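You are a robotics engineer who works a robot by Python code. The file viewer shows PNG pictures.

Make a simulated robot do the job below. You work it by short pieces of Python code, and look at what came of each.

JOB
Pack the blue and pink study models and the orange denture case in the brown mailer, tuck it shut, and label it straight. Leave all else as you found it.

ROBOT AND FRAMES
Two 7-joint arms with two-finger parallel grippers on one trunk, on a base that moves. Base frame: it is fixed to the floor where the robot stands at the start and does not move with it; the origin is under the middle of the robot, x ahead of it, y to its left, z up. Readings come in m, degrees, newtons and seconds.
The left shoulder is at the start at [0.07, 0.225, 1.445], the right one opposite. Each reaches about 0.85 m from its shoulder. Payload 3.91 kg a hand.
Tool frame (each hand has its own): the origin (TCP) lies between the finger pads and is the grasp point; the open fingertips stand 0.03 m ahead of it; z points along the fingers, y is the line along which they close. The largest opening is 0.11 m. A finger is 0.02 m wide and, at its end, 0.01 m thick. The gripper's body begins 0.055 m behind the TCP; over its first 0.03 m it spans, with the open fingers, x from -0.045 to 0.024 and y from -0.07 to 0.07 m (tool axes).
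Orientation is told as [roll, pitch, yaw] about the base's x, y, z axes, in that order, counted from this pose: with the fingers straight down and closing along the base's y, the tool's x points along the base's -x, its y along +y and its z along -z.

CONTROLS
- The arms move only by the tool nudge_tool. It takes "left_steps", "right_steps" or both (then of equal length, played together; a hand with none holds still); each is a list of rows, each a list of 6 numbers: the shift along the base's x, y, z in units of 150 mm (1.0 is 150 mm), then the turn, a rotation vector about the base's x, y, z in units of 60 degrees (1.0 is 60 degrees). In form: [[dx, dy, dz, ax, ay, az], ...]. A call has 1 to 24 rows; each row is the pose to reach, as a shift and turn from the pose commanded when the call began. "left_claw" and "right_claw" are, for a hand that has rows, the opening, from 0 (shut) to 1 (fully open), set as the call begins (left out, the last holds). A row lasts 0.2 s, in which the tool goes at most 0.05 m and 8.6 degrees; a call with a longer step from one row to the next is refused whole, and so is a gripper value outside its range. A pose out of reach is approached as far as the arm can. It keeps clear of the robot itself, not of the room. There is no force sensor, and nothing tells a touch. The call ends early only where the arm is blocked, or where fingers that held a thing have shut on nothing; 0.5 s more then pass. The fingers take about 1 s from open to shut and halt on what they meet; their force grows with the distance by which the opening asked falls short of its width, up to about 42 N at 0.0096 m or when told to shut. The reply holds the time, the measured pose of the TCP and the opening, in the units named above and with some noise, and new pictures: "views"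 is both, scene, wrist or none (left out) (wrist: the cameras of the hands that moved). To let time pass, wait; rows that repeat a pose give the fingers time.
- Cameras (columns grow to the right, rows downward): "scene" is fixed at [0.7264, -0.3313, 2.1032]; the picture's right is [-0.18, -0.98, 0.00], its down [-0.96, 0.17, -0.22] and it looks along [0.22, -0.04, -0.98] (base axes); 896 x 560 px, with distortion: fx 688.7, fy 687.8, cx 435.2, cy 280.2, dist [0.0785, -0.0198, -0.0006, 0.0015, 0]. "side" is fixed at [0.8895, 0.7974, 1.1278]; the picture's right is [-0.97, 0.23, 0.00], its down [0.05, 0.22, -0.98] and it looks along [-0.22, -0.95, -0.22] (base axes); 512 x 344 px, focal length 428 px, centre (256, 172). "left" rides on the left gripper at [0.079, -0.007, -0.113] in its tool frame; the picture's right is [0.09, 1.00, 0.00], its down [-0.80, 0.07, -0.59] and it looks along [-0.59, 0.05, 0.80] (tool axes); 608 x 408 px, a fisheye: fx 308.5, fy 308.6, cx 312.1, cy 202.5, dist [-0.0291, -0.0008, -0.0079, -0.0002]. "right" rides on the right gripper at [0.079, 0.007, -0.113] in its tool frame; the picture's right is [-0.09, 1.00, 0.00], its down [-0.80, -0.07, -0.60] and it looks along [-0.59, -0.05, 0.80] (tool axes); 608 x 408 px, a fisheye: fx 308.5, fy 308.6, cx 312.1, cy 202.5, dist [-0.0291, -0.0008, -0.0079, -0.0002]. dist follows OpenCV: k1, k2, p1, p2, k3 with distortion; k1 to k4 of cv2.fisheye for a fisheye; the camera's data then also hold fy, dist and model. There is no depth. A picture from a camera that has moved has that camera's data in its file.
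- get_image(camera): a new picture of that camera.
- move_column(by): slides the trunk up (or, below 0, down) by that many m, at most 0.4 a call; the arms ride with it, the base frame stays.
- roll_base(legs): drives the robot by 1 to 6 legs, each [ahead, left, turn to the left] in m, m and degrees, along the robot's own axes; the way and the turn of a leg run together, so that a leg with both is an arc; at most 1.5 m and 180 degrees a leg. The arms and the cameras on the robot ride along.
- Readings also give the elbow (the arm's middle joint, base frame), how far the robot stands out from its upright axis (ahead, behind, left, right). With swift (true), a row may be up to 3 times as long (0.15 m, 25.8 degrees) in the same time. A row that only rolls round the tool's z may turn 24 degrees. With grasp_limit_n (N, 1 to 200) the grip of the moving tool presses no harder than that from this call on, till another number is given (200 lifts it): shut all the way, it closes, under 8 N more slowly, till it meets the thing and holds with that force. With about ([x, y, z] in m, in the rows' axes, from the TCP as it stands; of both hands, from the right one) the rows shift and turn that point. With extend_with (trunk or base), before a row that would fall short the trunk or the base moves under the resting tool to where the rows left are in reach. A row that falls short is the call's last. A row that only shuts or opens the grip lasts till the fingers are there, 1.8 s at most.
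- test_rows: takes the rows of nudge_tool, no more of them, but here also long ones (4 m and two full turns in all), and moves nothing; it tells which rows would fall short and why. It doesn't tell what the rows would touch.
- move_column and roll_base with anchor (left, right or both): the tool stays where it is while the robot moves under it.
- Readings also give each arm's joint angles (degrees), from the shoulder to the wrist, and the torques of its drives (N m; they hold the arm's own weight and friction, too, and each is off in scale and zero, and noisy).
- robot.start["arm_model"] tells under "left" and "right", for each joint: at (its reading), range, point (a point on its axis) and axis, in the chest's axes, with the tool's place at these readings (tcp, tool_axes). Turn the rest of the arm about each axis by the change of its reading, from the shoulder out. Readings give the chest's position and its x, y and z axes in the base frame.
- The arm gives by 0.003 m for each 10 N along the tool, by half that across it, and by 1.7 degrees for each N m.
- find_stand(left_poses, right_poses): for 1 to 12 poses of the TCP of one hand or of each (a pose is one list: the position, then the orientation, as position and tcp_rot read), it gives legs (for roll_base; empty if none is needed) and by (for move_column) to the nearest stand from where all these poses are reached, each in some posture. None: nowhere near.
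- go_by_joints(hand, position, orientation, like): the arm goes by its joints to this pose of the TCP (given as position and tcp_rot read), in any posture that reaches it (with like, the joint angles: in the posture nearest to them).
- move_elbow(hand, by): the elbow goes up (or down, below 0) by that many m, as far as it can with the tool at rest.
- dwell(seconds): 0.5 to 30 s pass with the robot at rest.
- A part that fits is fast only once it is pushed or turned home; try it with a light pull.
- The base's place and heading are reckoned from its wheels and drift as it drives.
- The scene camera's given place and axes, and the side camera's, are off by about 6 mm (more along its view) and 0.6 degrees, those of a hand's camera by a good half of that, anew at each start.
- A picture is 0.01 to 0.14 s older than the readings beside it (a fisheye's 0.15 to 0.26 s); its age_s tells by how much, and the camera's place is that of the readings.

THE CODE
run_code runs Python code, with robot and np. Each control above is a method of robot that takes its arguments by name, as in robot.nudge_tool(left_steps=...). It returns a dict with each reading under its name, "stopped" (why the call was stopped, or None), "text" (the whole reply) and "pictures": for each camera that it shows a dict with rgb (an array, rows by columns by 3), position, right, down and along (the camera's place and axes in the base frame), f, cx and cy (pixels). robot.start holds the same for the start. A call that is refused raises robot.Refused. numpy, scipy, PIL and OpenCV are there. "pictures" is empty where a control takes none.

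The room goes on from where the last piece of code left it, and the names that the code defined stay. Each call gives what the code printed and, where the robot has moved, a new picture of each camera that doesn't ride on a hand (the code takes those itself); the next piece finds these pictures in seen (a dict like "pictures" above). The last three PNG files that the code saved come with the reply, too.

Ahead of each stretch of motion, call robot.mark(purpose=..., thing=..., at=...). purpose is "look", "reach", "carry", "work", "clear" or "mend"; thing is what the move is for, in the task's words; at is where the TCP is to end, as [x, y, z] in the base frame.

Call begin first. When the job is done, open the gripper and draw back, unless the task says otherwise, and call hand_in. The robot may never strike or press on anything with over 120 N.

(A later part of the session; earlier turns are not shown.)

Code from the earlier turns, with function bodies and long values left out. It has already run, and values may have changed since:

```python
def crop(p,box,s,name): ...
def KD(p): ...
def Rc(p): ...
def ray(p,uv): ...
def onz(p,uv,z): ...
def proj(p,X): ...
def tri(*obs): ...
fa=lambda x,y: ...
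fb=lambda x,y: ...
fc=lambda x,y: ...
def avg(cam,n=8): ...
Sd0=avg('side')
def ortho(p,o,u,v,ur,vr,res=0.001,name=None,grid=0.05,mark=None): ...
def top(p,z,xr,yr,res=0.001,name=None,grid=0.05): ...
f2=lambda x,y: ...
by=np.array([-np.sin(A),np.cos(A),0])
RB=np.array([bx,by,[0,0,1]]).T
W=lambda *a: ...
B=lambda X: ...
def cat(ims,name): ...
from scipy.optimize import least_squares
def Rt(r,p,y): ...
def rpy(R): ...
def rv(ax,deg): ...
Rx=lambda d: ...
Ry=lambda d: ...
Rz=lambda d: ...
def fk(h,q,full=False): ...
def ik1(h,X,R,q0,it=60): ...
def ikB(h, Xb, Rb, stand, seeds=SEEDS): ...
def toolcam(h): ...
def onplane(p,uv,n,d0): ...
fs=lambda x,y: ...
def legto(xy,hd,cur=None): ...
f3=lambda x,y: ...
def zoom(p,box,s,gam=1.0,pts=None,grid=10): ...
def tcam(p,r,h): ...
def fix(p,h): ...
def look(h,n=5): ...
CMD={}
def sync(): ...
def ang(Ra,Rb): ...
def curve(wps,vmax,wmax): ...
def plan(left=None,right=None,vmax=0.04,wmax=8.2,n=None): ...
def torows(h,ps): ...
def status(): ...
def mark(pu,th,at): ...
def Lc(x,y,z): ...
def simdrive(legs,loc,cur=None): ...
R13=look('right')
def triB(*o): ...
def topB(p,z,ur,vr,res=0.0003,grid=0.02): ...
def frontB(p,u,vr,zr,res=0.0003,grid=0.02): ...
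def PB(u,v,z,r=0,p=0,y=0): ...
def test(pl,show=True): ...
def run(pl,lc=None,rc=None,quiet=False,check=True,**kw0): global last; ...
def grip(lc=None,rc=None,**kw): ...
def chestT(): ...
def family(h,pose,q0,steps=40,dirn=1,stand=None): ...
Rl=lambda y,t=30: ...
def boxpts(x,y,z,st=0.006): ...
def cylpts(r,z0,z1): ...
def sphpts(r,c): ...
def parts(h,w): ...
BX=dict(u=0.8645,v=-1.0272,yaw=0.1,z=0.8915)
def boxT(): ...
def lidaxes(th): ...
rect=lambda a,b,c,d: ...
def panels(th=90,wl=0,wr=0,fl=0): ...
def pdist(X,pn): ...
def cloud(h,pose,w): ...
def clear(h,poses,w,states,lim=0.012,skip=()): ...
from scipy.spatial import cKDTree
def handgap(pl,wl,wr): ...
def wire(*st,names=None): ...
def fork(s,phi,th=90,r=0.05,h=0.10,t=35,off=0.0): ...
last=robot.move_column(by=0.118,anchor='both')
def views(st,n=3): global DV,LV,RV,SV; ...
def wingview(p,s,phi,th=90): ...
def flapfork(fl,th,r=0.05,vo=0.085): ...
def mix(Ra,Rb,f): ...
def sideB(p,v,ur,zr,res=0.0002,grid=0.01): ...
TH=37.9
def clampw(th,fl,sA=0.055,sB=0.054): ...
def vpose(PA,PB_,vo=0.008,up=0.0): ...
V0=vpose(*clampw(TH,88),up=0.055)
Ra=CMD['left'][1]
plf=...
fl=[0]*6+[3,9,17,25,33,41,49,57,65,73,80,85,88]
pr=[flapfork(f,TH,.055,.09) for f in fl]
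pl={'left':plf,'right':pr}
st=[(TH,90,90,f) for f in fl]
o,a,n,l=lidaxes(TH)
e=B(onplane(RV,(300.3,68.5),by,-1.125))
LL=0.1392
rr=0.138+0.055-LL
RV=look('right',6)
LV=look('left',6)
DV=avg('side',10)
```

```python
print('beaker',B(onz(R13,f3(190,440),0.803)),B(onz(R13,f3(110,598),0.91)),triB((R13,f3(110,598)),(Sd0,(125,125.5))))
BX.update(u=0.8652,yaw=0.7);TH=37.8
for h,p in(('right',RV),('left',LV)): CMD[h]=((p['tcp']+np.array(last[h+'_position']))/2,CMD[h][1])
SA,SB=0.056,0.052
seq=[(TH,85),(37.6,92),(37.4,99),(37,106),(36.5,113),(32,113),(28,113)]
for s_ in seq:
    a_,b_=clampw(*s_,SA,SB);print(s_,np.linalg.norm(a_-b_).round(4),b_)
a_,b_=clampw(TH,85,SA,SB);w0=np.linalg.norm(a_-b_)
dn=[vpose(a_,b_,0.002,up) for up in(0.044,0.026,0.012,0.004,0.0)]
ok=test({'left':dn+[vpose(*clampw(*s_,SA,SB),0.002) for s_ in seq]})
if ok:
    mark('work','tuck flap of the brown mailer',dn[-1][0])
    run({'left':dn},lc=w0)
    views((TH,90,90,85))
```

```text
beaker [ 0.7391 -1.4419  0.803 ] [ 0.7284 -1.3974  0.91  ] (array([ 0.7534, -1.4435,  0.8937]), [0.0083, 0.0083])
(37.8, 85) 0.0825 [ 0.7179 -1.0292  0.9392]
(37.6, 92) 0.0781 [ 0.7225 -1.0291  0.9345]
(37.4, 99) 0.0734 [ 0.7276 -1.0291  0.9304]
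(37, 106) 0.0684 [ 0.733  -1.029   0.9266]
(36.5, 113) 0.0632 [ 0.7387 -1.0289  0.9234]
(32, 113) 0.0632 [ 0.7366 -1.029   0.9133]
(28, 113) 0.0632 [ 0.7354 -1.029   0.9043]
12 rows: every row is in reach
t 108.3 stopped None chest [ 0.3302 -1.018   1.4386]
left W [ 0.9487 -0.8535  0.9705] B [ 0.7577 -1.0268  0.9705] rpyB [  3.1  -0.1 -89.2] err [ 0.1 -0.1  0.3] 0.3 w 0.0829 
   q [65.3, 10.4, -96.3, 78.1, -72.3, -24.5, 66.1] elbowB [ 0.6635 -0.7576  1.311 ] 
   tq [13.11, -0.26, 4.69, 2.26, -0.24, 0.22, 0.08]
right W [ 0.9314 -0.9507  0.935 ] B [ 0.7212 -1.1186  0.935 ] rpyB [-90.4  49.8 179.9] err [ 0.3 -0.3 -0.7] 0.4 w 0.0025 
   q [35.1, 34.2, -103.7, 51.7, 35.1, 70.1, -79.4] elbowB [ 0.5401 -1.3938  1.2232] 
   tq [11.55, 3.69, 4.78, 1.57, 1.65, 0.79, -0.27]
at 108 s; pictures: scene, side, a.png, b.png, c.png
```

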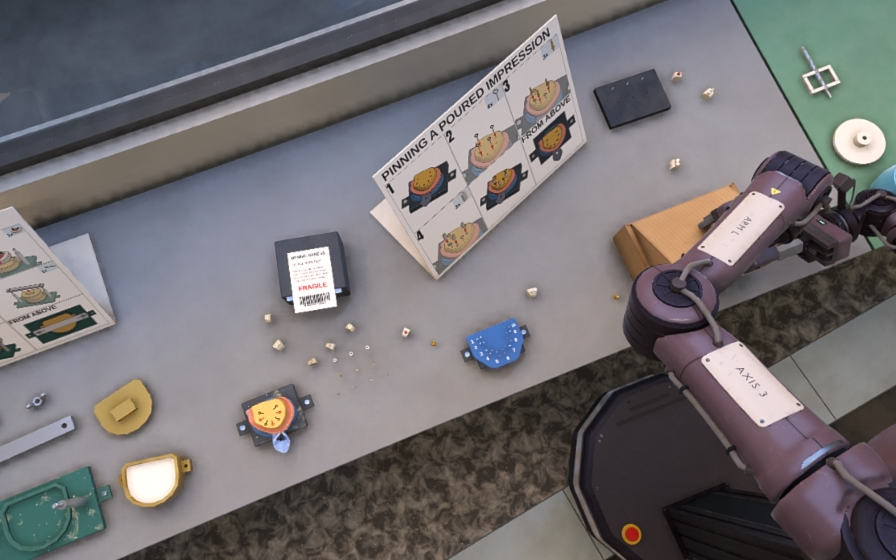

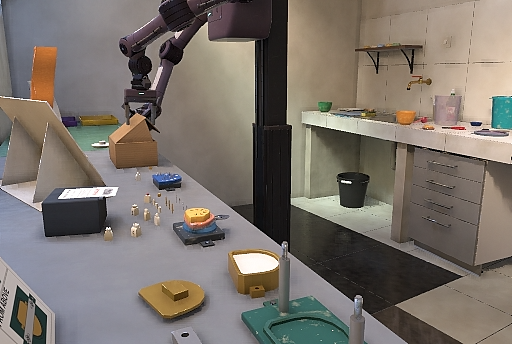

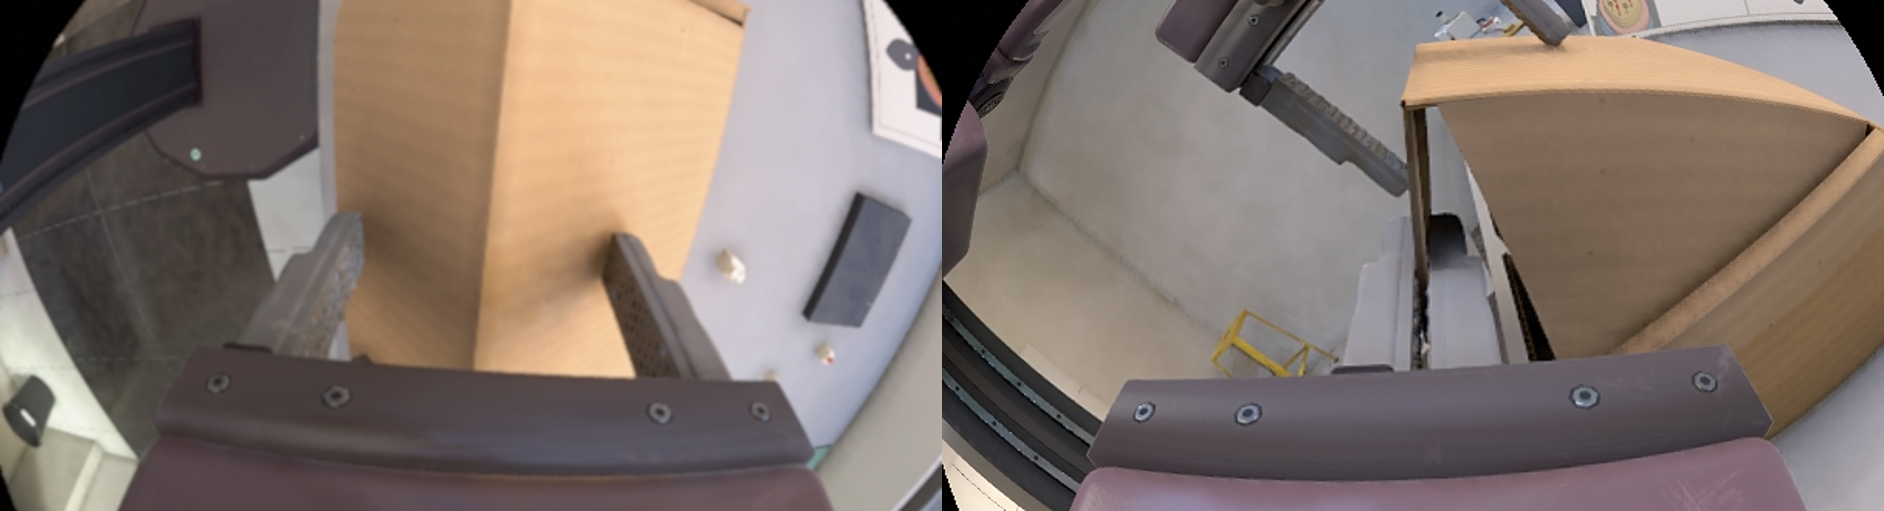

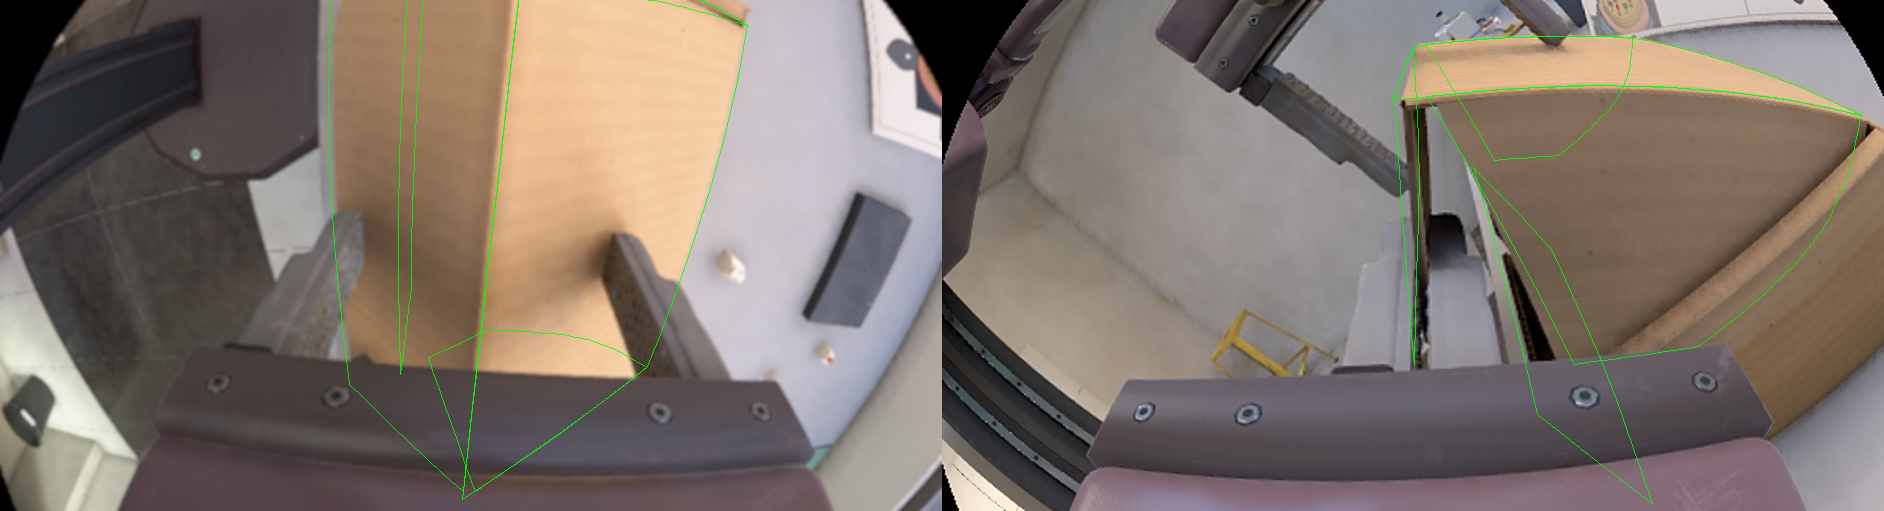

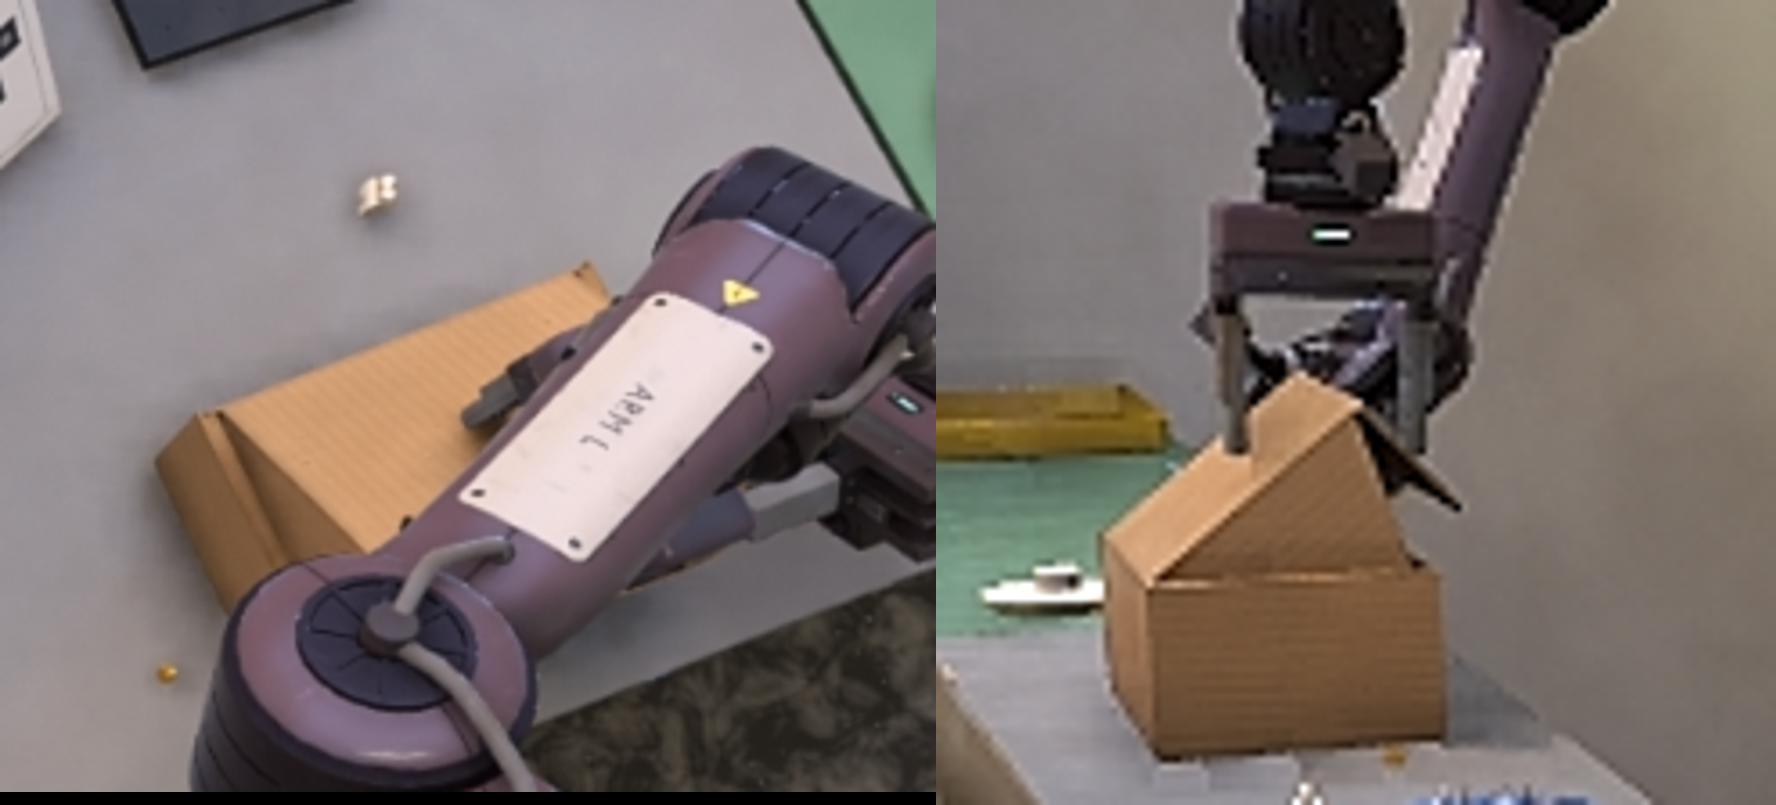

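```python
for z in(0.88,0.89):
    q=np.array([B(onz(R13,f3(*uv),z)) for uv in[(55,522),(36,560),(70,630),(130,670),(170,675),(186,645),(160,585),(105,537)]]);print(z,q[:,:2].min(0),q[:,:2].max(0))
BK=np.array([[0.742+0.048*np.cos(t),-1.44+0.048*np.sin(t),z] for t in np.linspace(0,6.28,50) for z in np.linspace(.8,.89,8)])
def beak(ps): print('beaker gap',[round(float(cKDTree(BK).query(np.vstack(list(cloud('right',p,.01).values())))[0].min()),3) for p in ps])
X0,R0_=CMD['right'];xa,ya,za=R0_.T
def outpose(back,rot,tip=0): return (X0-za*back-xa*tip,rv(ya,-rot)@R0_)
print(B(outpose(0,15)[0]-outpose(0,15)[1][:,2]*.19))
pr=plan(right=[outpose(0.018,12,0.001),outpose(0.05,24,0.018),(W(0.705,-1.185,0.955),outpose(0,32)[1])],vmax=0.02)
beak([CMD['right']]+pr['right']);clear('right',pr['right'],.010,(TH,90,90,86),.02);handgap(pr,.083,.01);test(pr)
```

```text
0.88 [ 0.7108 -1.5146] [ 0.8047 -1.412 ]
0.89 [ 0.7045 -1.4919] [ 0.7931 -1.395 ]
[ 0.7539 -1.3015  0.9734]
beaker gap [0.04, 0.041, 0.044, 0.045, 0.045, 0.061, 0.082, 0.094]
right near: {('f+', 'flap'): (0.0045, 1), ('f+', 'wr'): (0.0045, 0), ('f-', 'flap'): (0.0017, 0), ('f+', 'front'): (0.0154, 3), ('f+', 'sr'): (0.0152, 3), ('f+', 'sri'): (0.017, 3)}
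hand gap 0.059 row 0
7 rows: every row is in reach
at 108 s; pictures: scene, side
```

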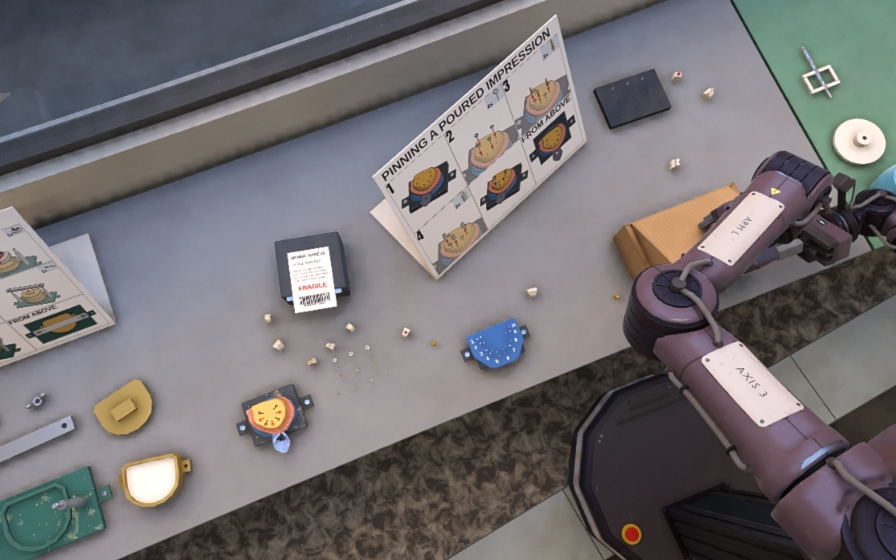

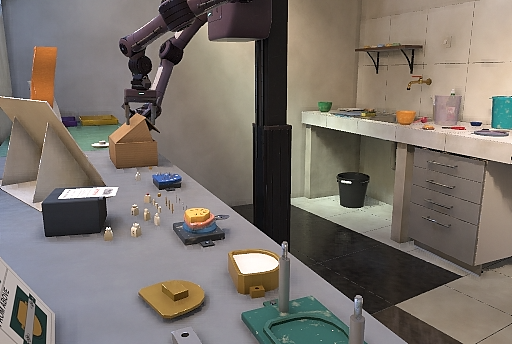

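```python
pr=plan(right=[outpose(0.018,12,0.001),outpose(0.05,24,0.016),PB(0.715,-1.19,0.975,0,-42,90)],vmax=0.02)
beak(pr['right']);clear('right',pr['right'],.010,(TH,90,90,86),.012);handgap(pr,.083,.01)
assert test(pr)
mark('clear','tuck flap of the brown mailer',pr['right'][-1][0])
grip(rc=0.011,grasp_limit_n=200,quiet=True)
run(pr)
views((TH,90,90,85))
```

```text
beaker gap [0.041, 0.045, 0.044, 0.049, 0.046, 0.045, 0.045, 0.048, 0.052, 0.056, 0.063, 0.07, 0.078, 0.08, 0.074, 0.071, 0.07, 0.072, 0.076, 0.083, 0.093, 0.103, 0.107]
right near: {('f+', 'flap'): (0.0044, 1), ('f+', 'wr'): (0.0046, 0), ('f-', 'flap'): (0.0017, 0)}
hand gap 0.059 row 0
23 rows: every row is in reach
t 114.6 stopped None chest [ 0.3284 -1.0198  1.4377]
left W [ 0.9463 -0.8517  0.9699] B [ 0.7557 -1.0246  0.9699] rpyB [  2.8  -0.1 -89.2] err [-2.3  1.7 -0.3] 0.1 w 0.0824 
   q [65.3, 10.5, -96.2, 78.0, -72.5, -24.1, 65.9] elbowB [ 0.6655 -0.7573  1.3108] 
   tq [15.29, -0.41, 5.84, 1.95, 0.2, -0.47, 0.08]
right W [ 0.9398 -1.0199  0.9766] B [ 0.7155 -1.188   0.9766] rpyB [  0.5 -41.8  89.5] err [0.1 2.  1.6] 0.5 w 0.0116 
   q [67.0, 61.6, -111.9, 99.4, -26.4, 18.1, 34.3] elbowB [ 0.5394 -1.4986  1.371 ] 
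   tq [12.02, 2.86, 7.14, 1.85, 0.69, 0.62, -0.02]
at 115 s; pictures: scene, side, a.png, b.png, c.png
```

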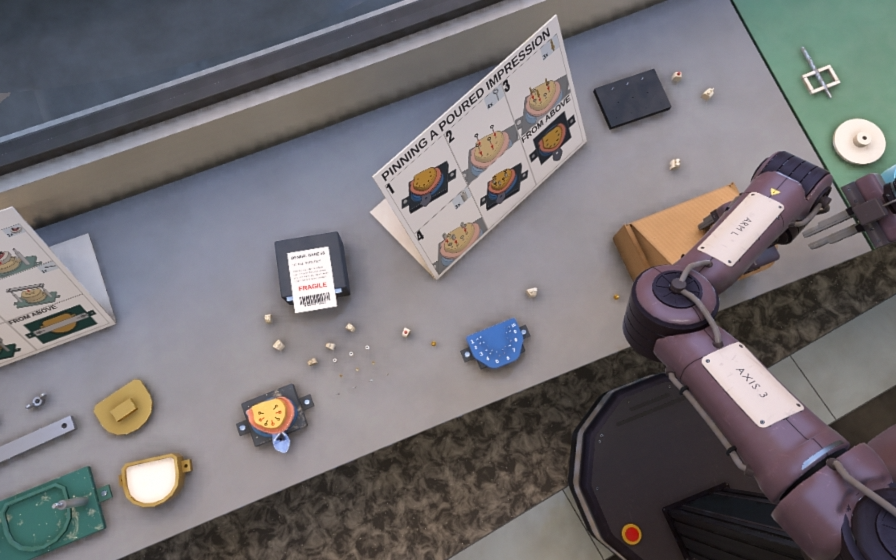

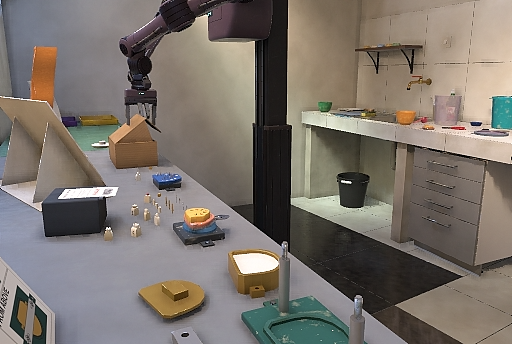

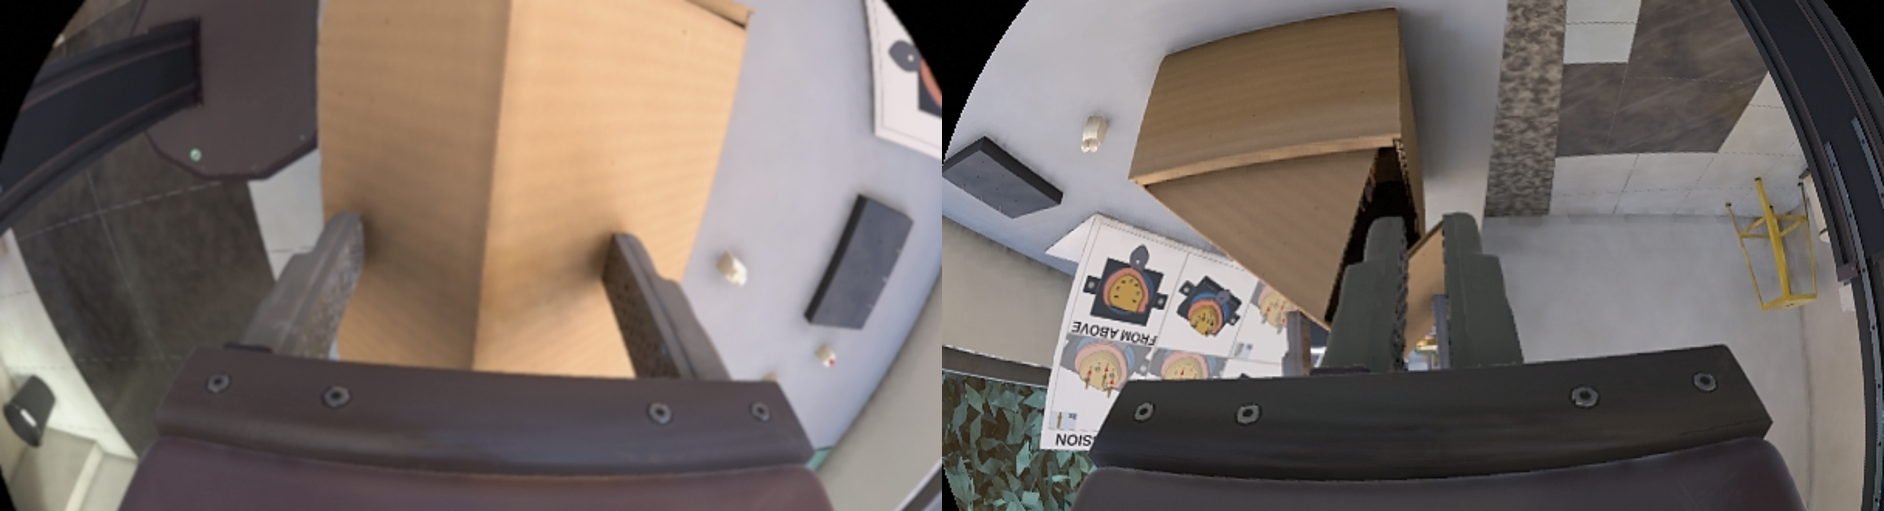

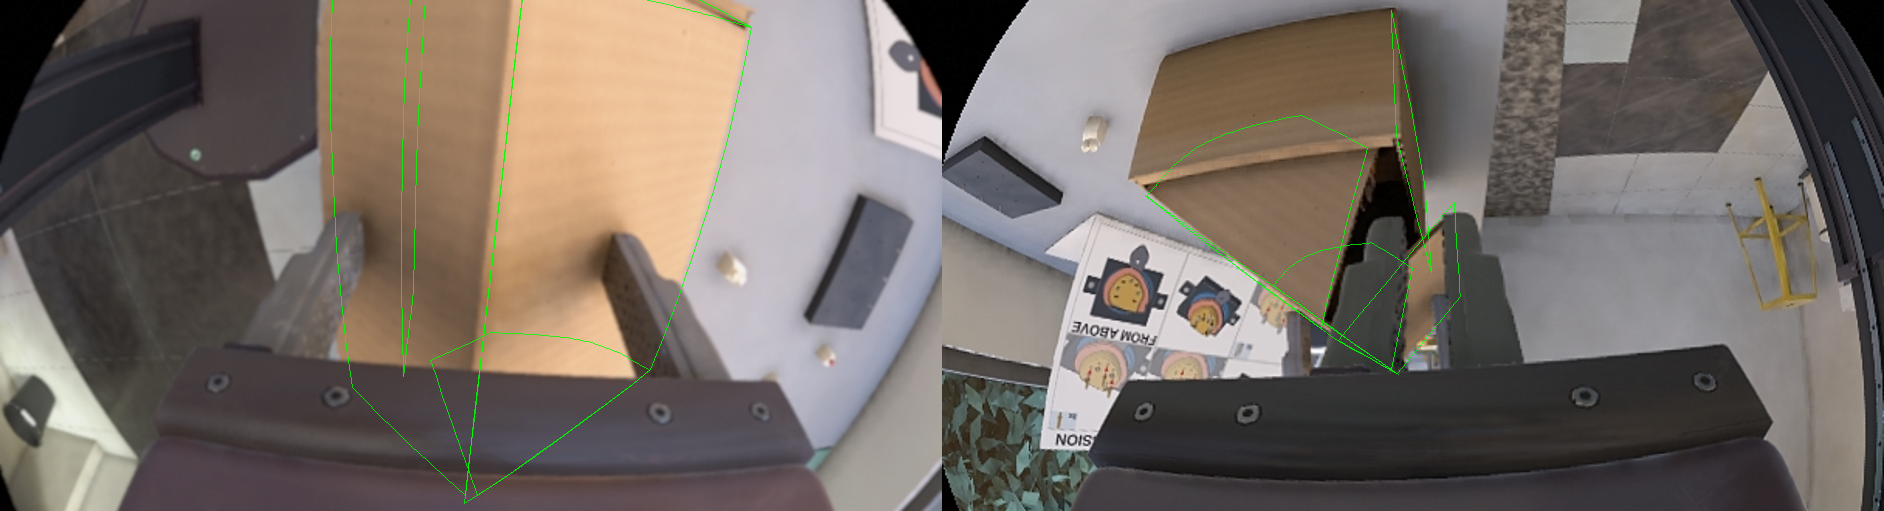

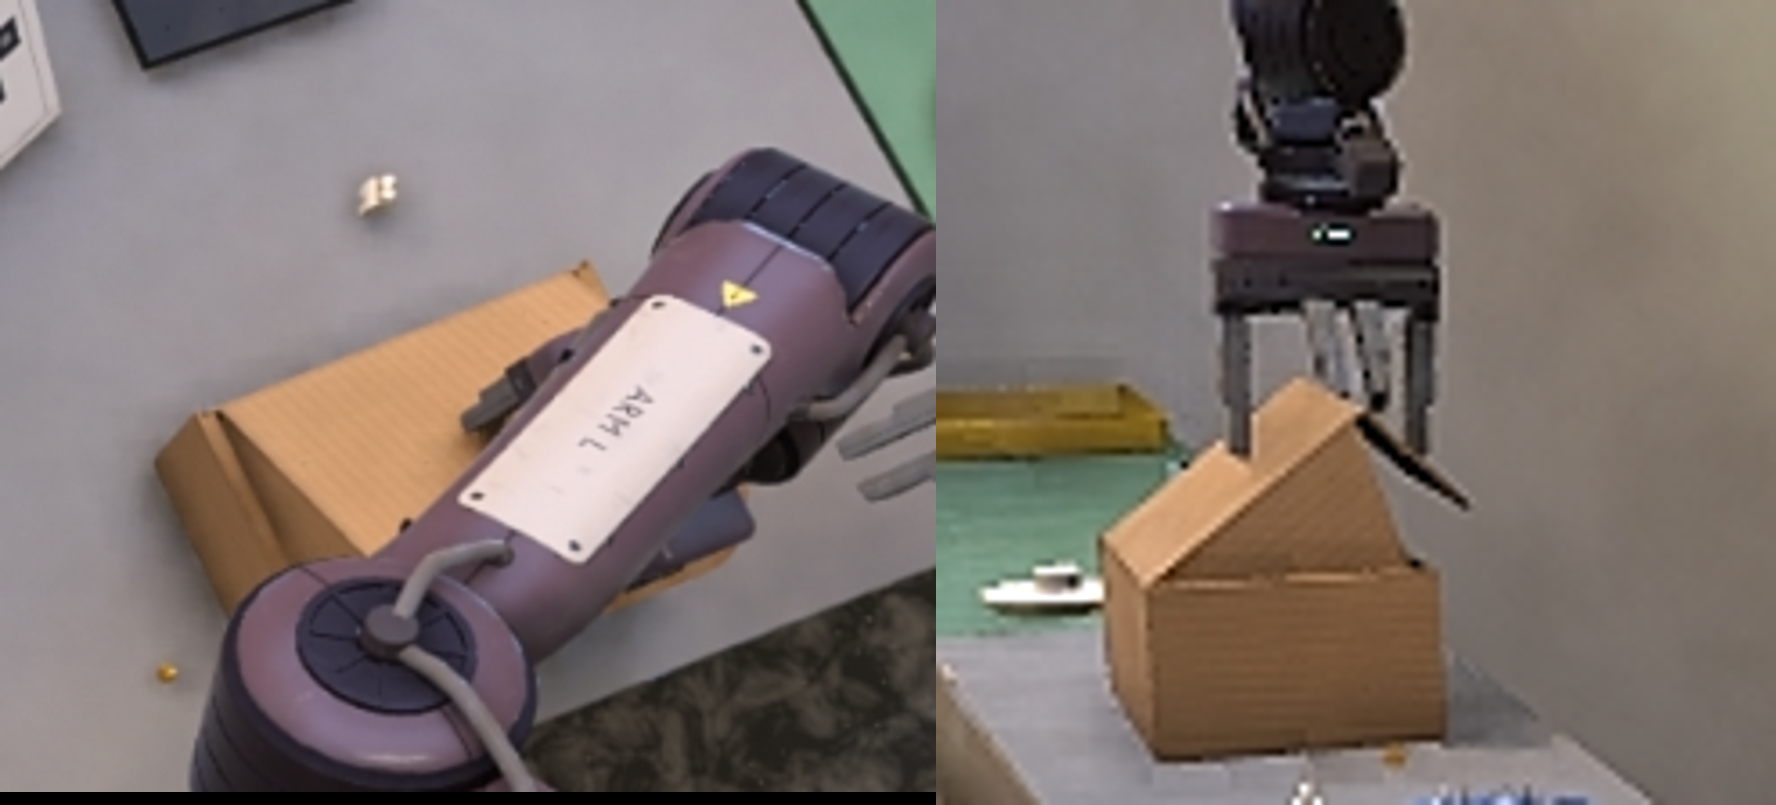

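```python
CMD['left']=((LV['tcp']+np.array(last['left_position']))/2,CMD['left'][1])
SA,SB=0.0545,0.052;VO=0.004
a_,b_=clampw(36.8,82.5,SA,SB);print(np.linalg.norm(a_-b_),B(vpose(a_,b_,VO)[0]),B(CMD['left'][0]),rpy(RB.T@vpose(a_,b_,VO)[1]))
def squeeze(s0,s1,quiet=True):
    m=((s0[0]+s1[0])/2,(s0[1]+s1[1])/2);a_,b_=clampw(*s1,SA,SB)
    run({'left':[vpose(*clampw(*m,SA,SB),VO),vpose(a_,b_,VO)]},lc=np.linalg.norm(a_-b_),quiet=quiet)
mark('work','tuck flap of the brown mailer',vpose(*clampw(28,113,SA,SB),VO)[0])
squeeze((36.8,82.5),(37,91));squeeze((37,91),(37,99),False)
views((37,90,90,99))
```

```text
0.08285658997919454 [ 0.7551 -1.0247  0.9696] [ 0.7563 -1.0253  0.9694] [  3.3101   0.     -89.3   ]
t 116.4 stopped None chest [ 0.3281 -1.0199  1.4377]
left W [ 0.9478 -0.8518  0.966 ] B [ 0.7572 -1.025   0.966 ] rpyB [ 11.   -0.3 -89.3] err [-0.1 -0.3  1.1] 0.3 w 0.0704 
   q [64.7, 12.4, -98.9, 83.7, -67.8, -33.2, 68.1] elbowB [ 0.662  -0.7474  1.3081] 
   tq [14.58, -0.05, 5.87, 1.77, 0.06, -0.49, 0.04]
right W [ 0.9395 -1.0201  0.9764] B [ 0.7152 -1.1882  0.9764] rpyB [  0.3 -41.8  89.6] err [-0.2  1.8  1.4] 0.4 w 0.0116 
   q [67.0, 61.5, -112.0, 99.4, -26.3, 18.1, 34.2] elbowB [ 0.5394 -1.4986  1.371 ] 
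   tq [12.15, 3.03, 7.16, 2.14, 0.75, 0.52, 0.04]
at 116 s; pictures: scene, side, a.png, b.png, c.png
```

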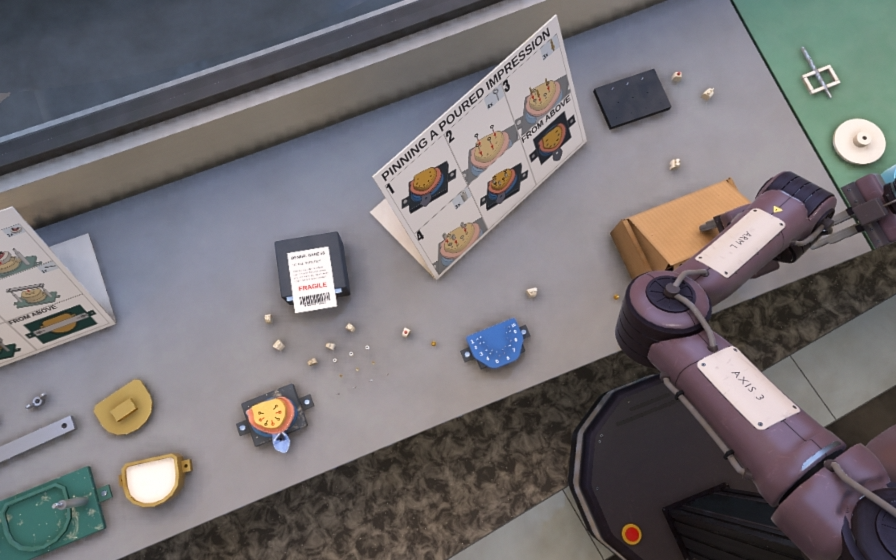

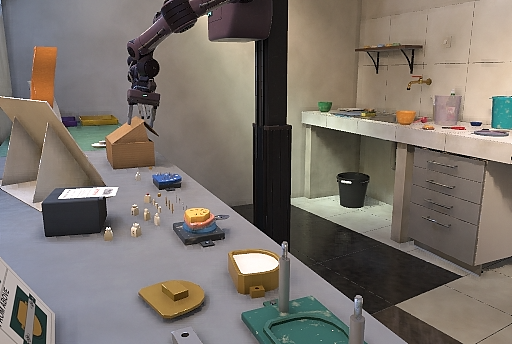

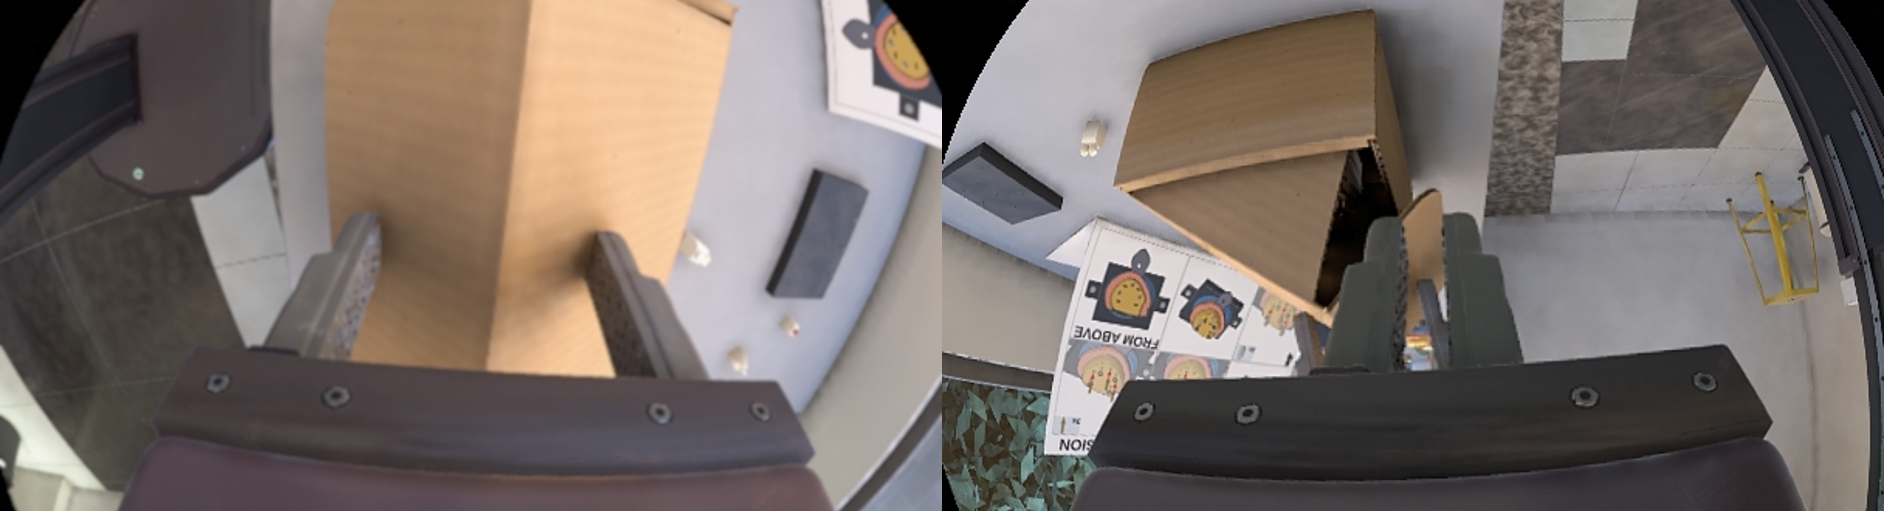

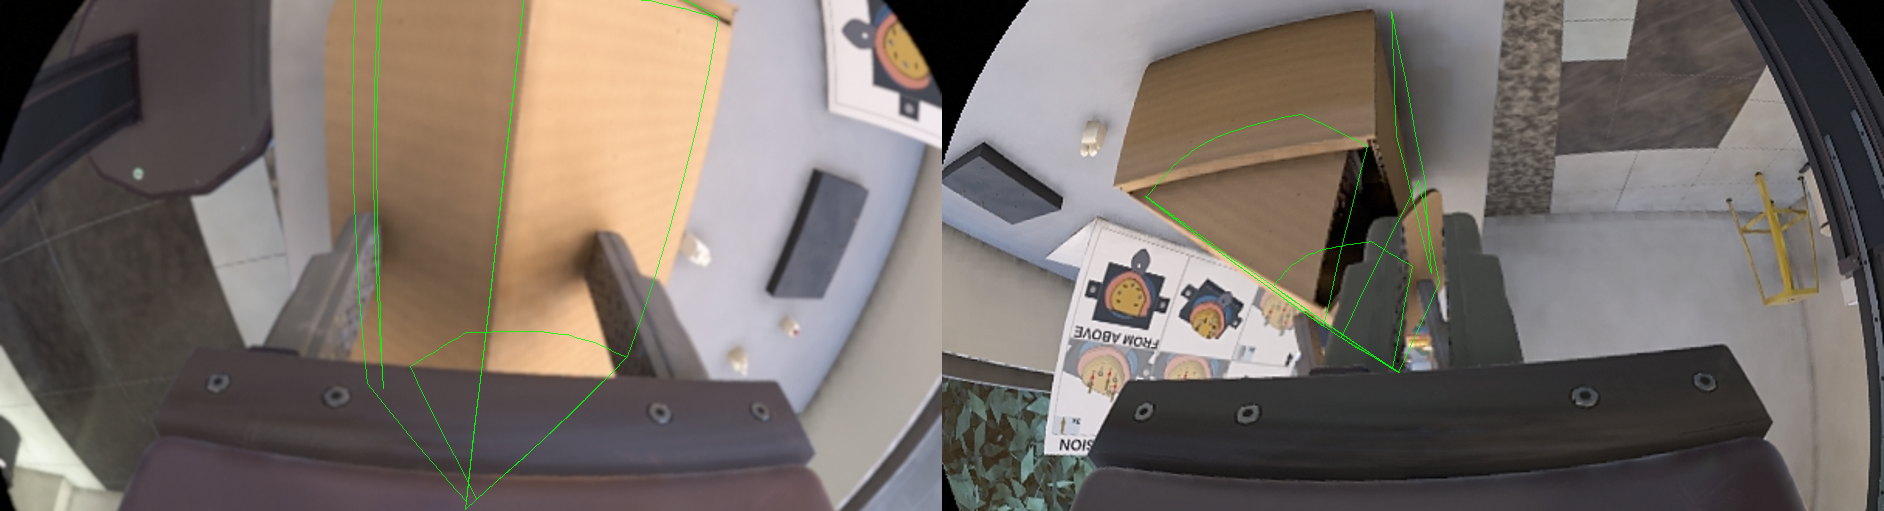

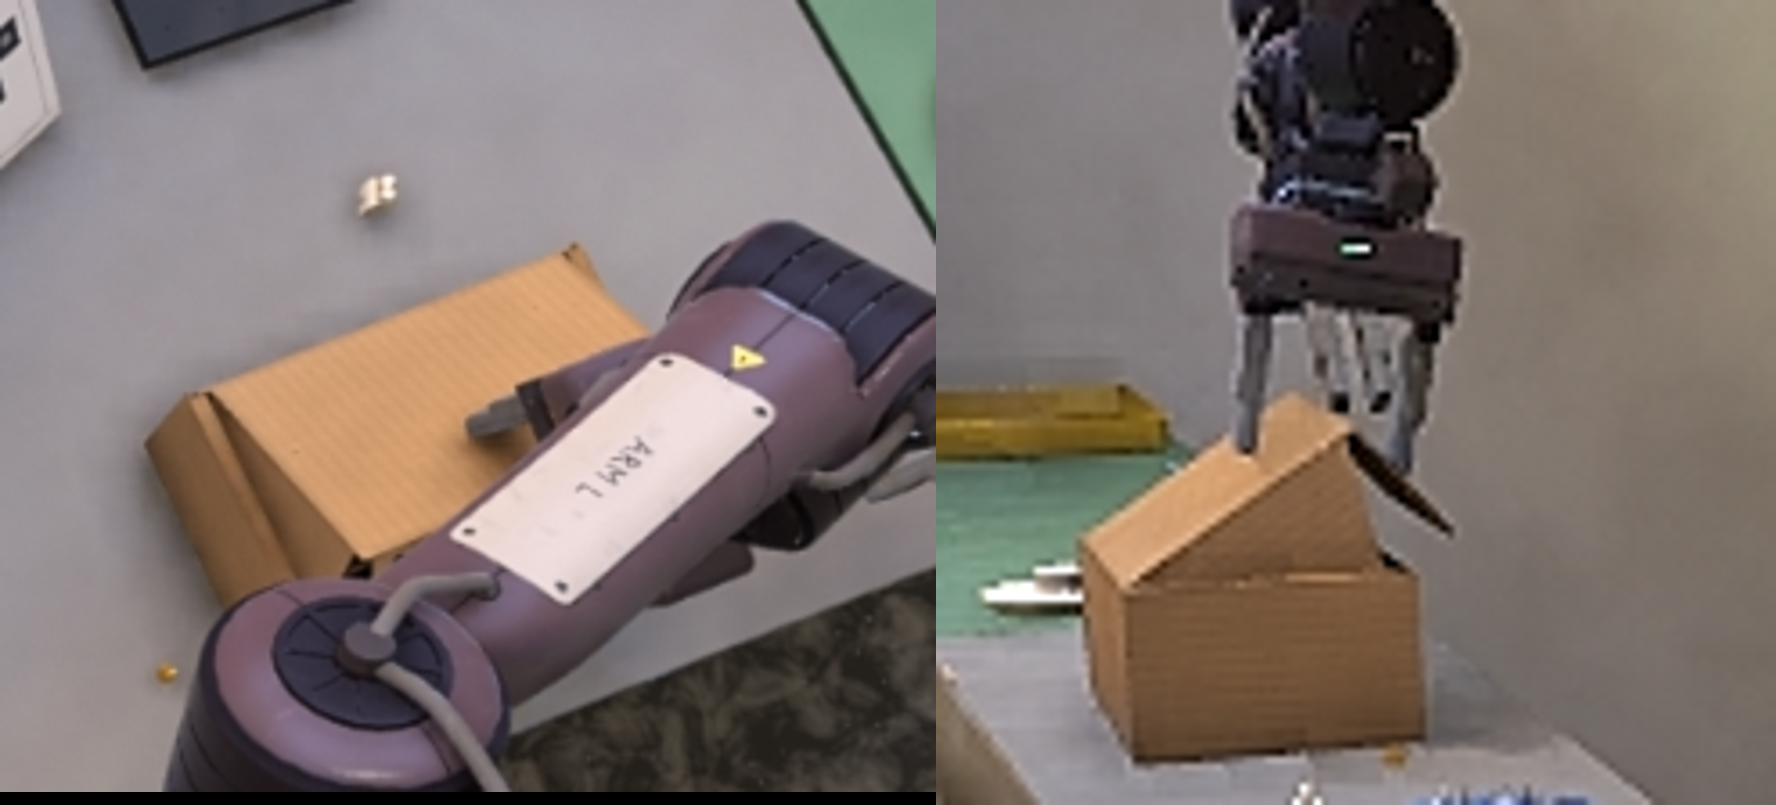

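```python
RV=look('right',6);LV=look('left',6)
def boxpt(f,s,z,bxp):
    return np.array([bxp[0],bxp[1],BX['z']])+Rz(bxp[2])@np.array([-f,s,z])
def fitbox(obs):
    def res(x): return np.concatenate([proj(p,W(boxpt(*m,x)))[0]-np.array(uv) for p,m,uv in obs])
    r=least_squares(res,[BX['u'],BX['v'],BX['yaw']],x_scale=[.01,.01,3]);print('box',r.x,'res',r.fun.round(1));return r.x
zoom(RV,(90,0,380,240),5,gam=.8).save('a.png');zoom(LV,(190,0,500,250),4.5,gam=1).save('b.png');zoom(avg('side',10),(100,100,170,175),12).save('c.png')
```

```text
at 116 s; pictures: a.png, b.png, c.png
```

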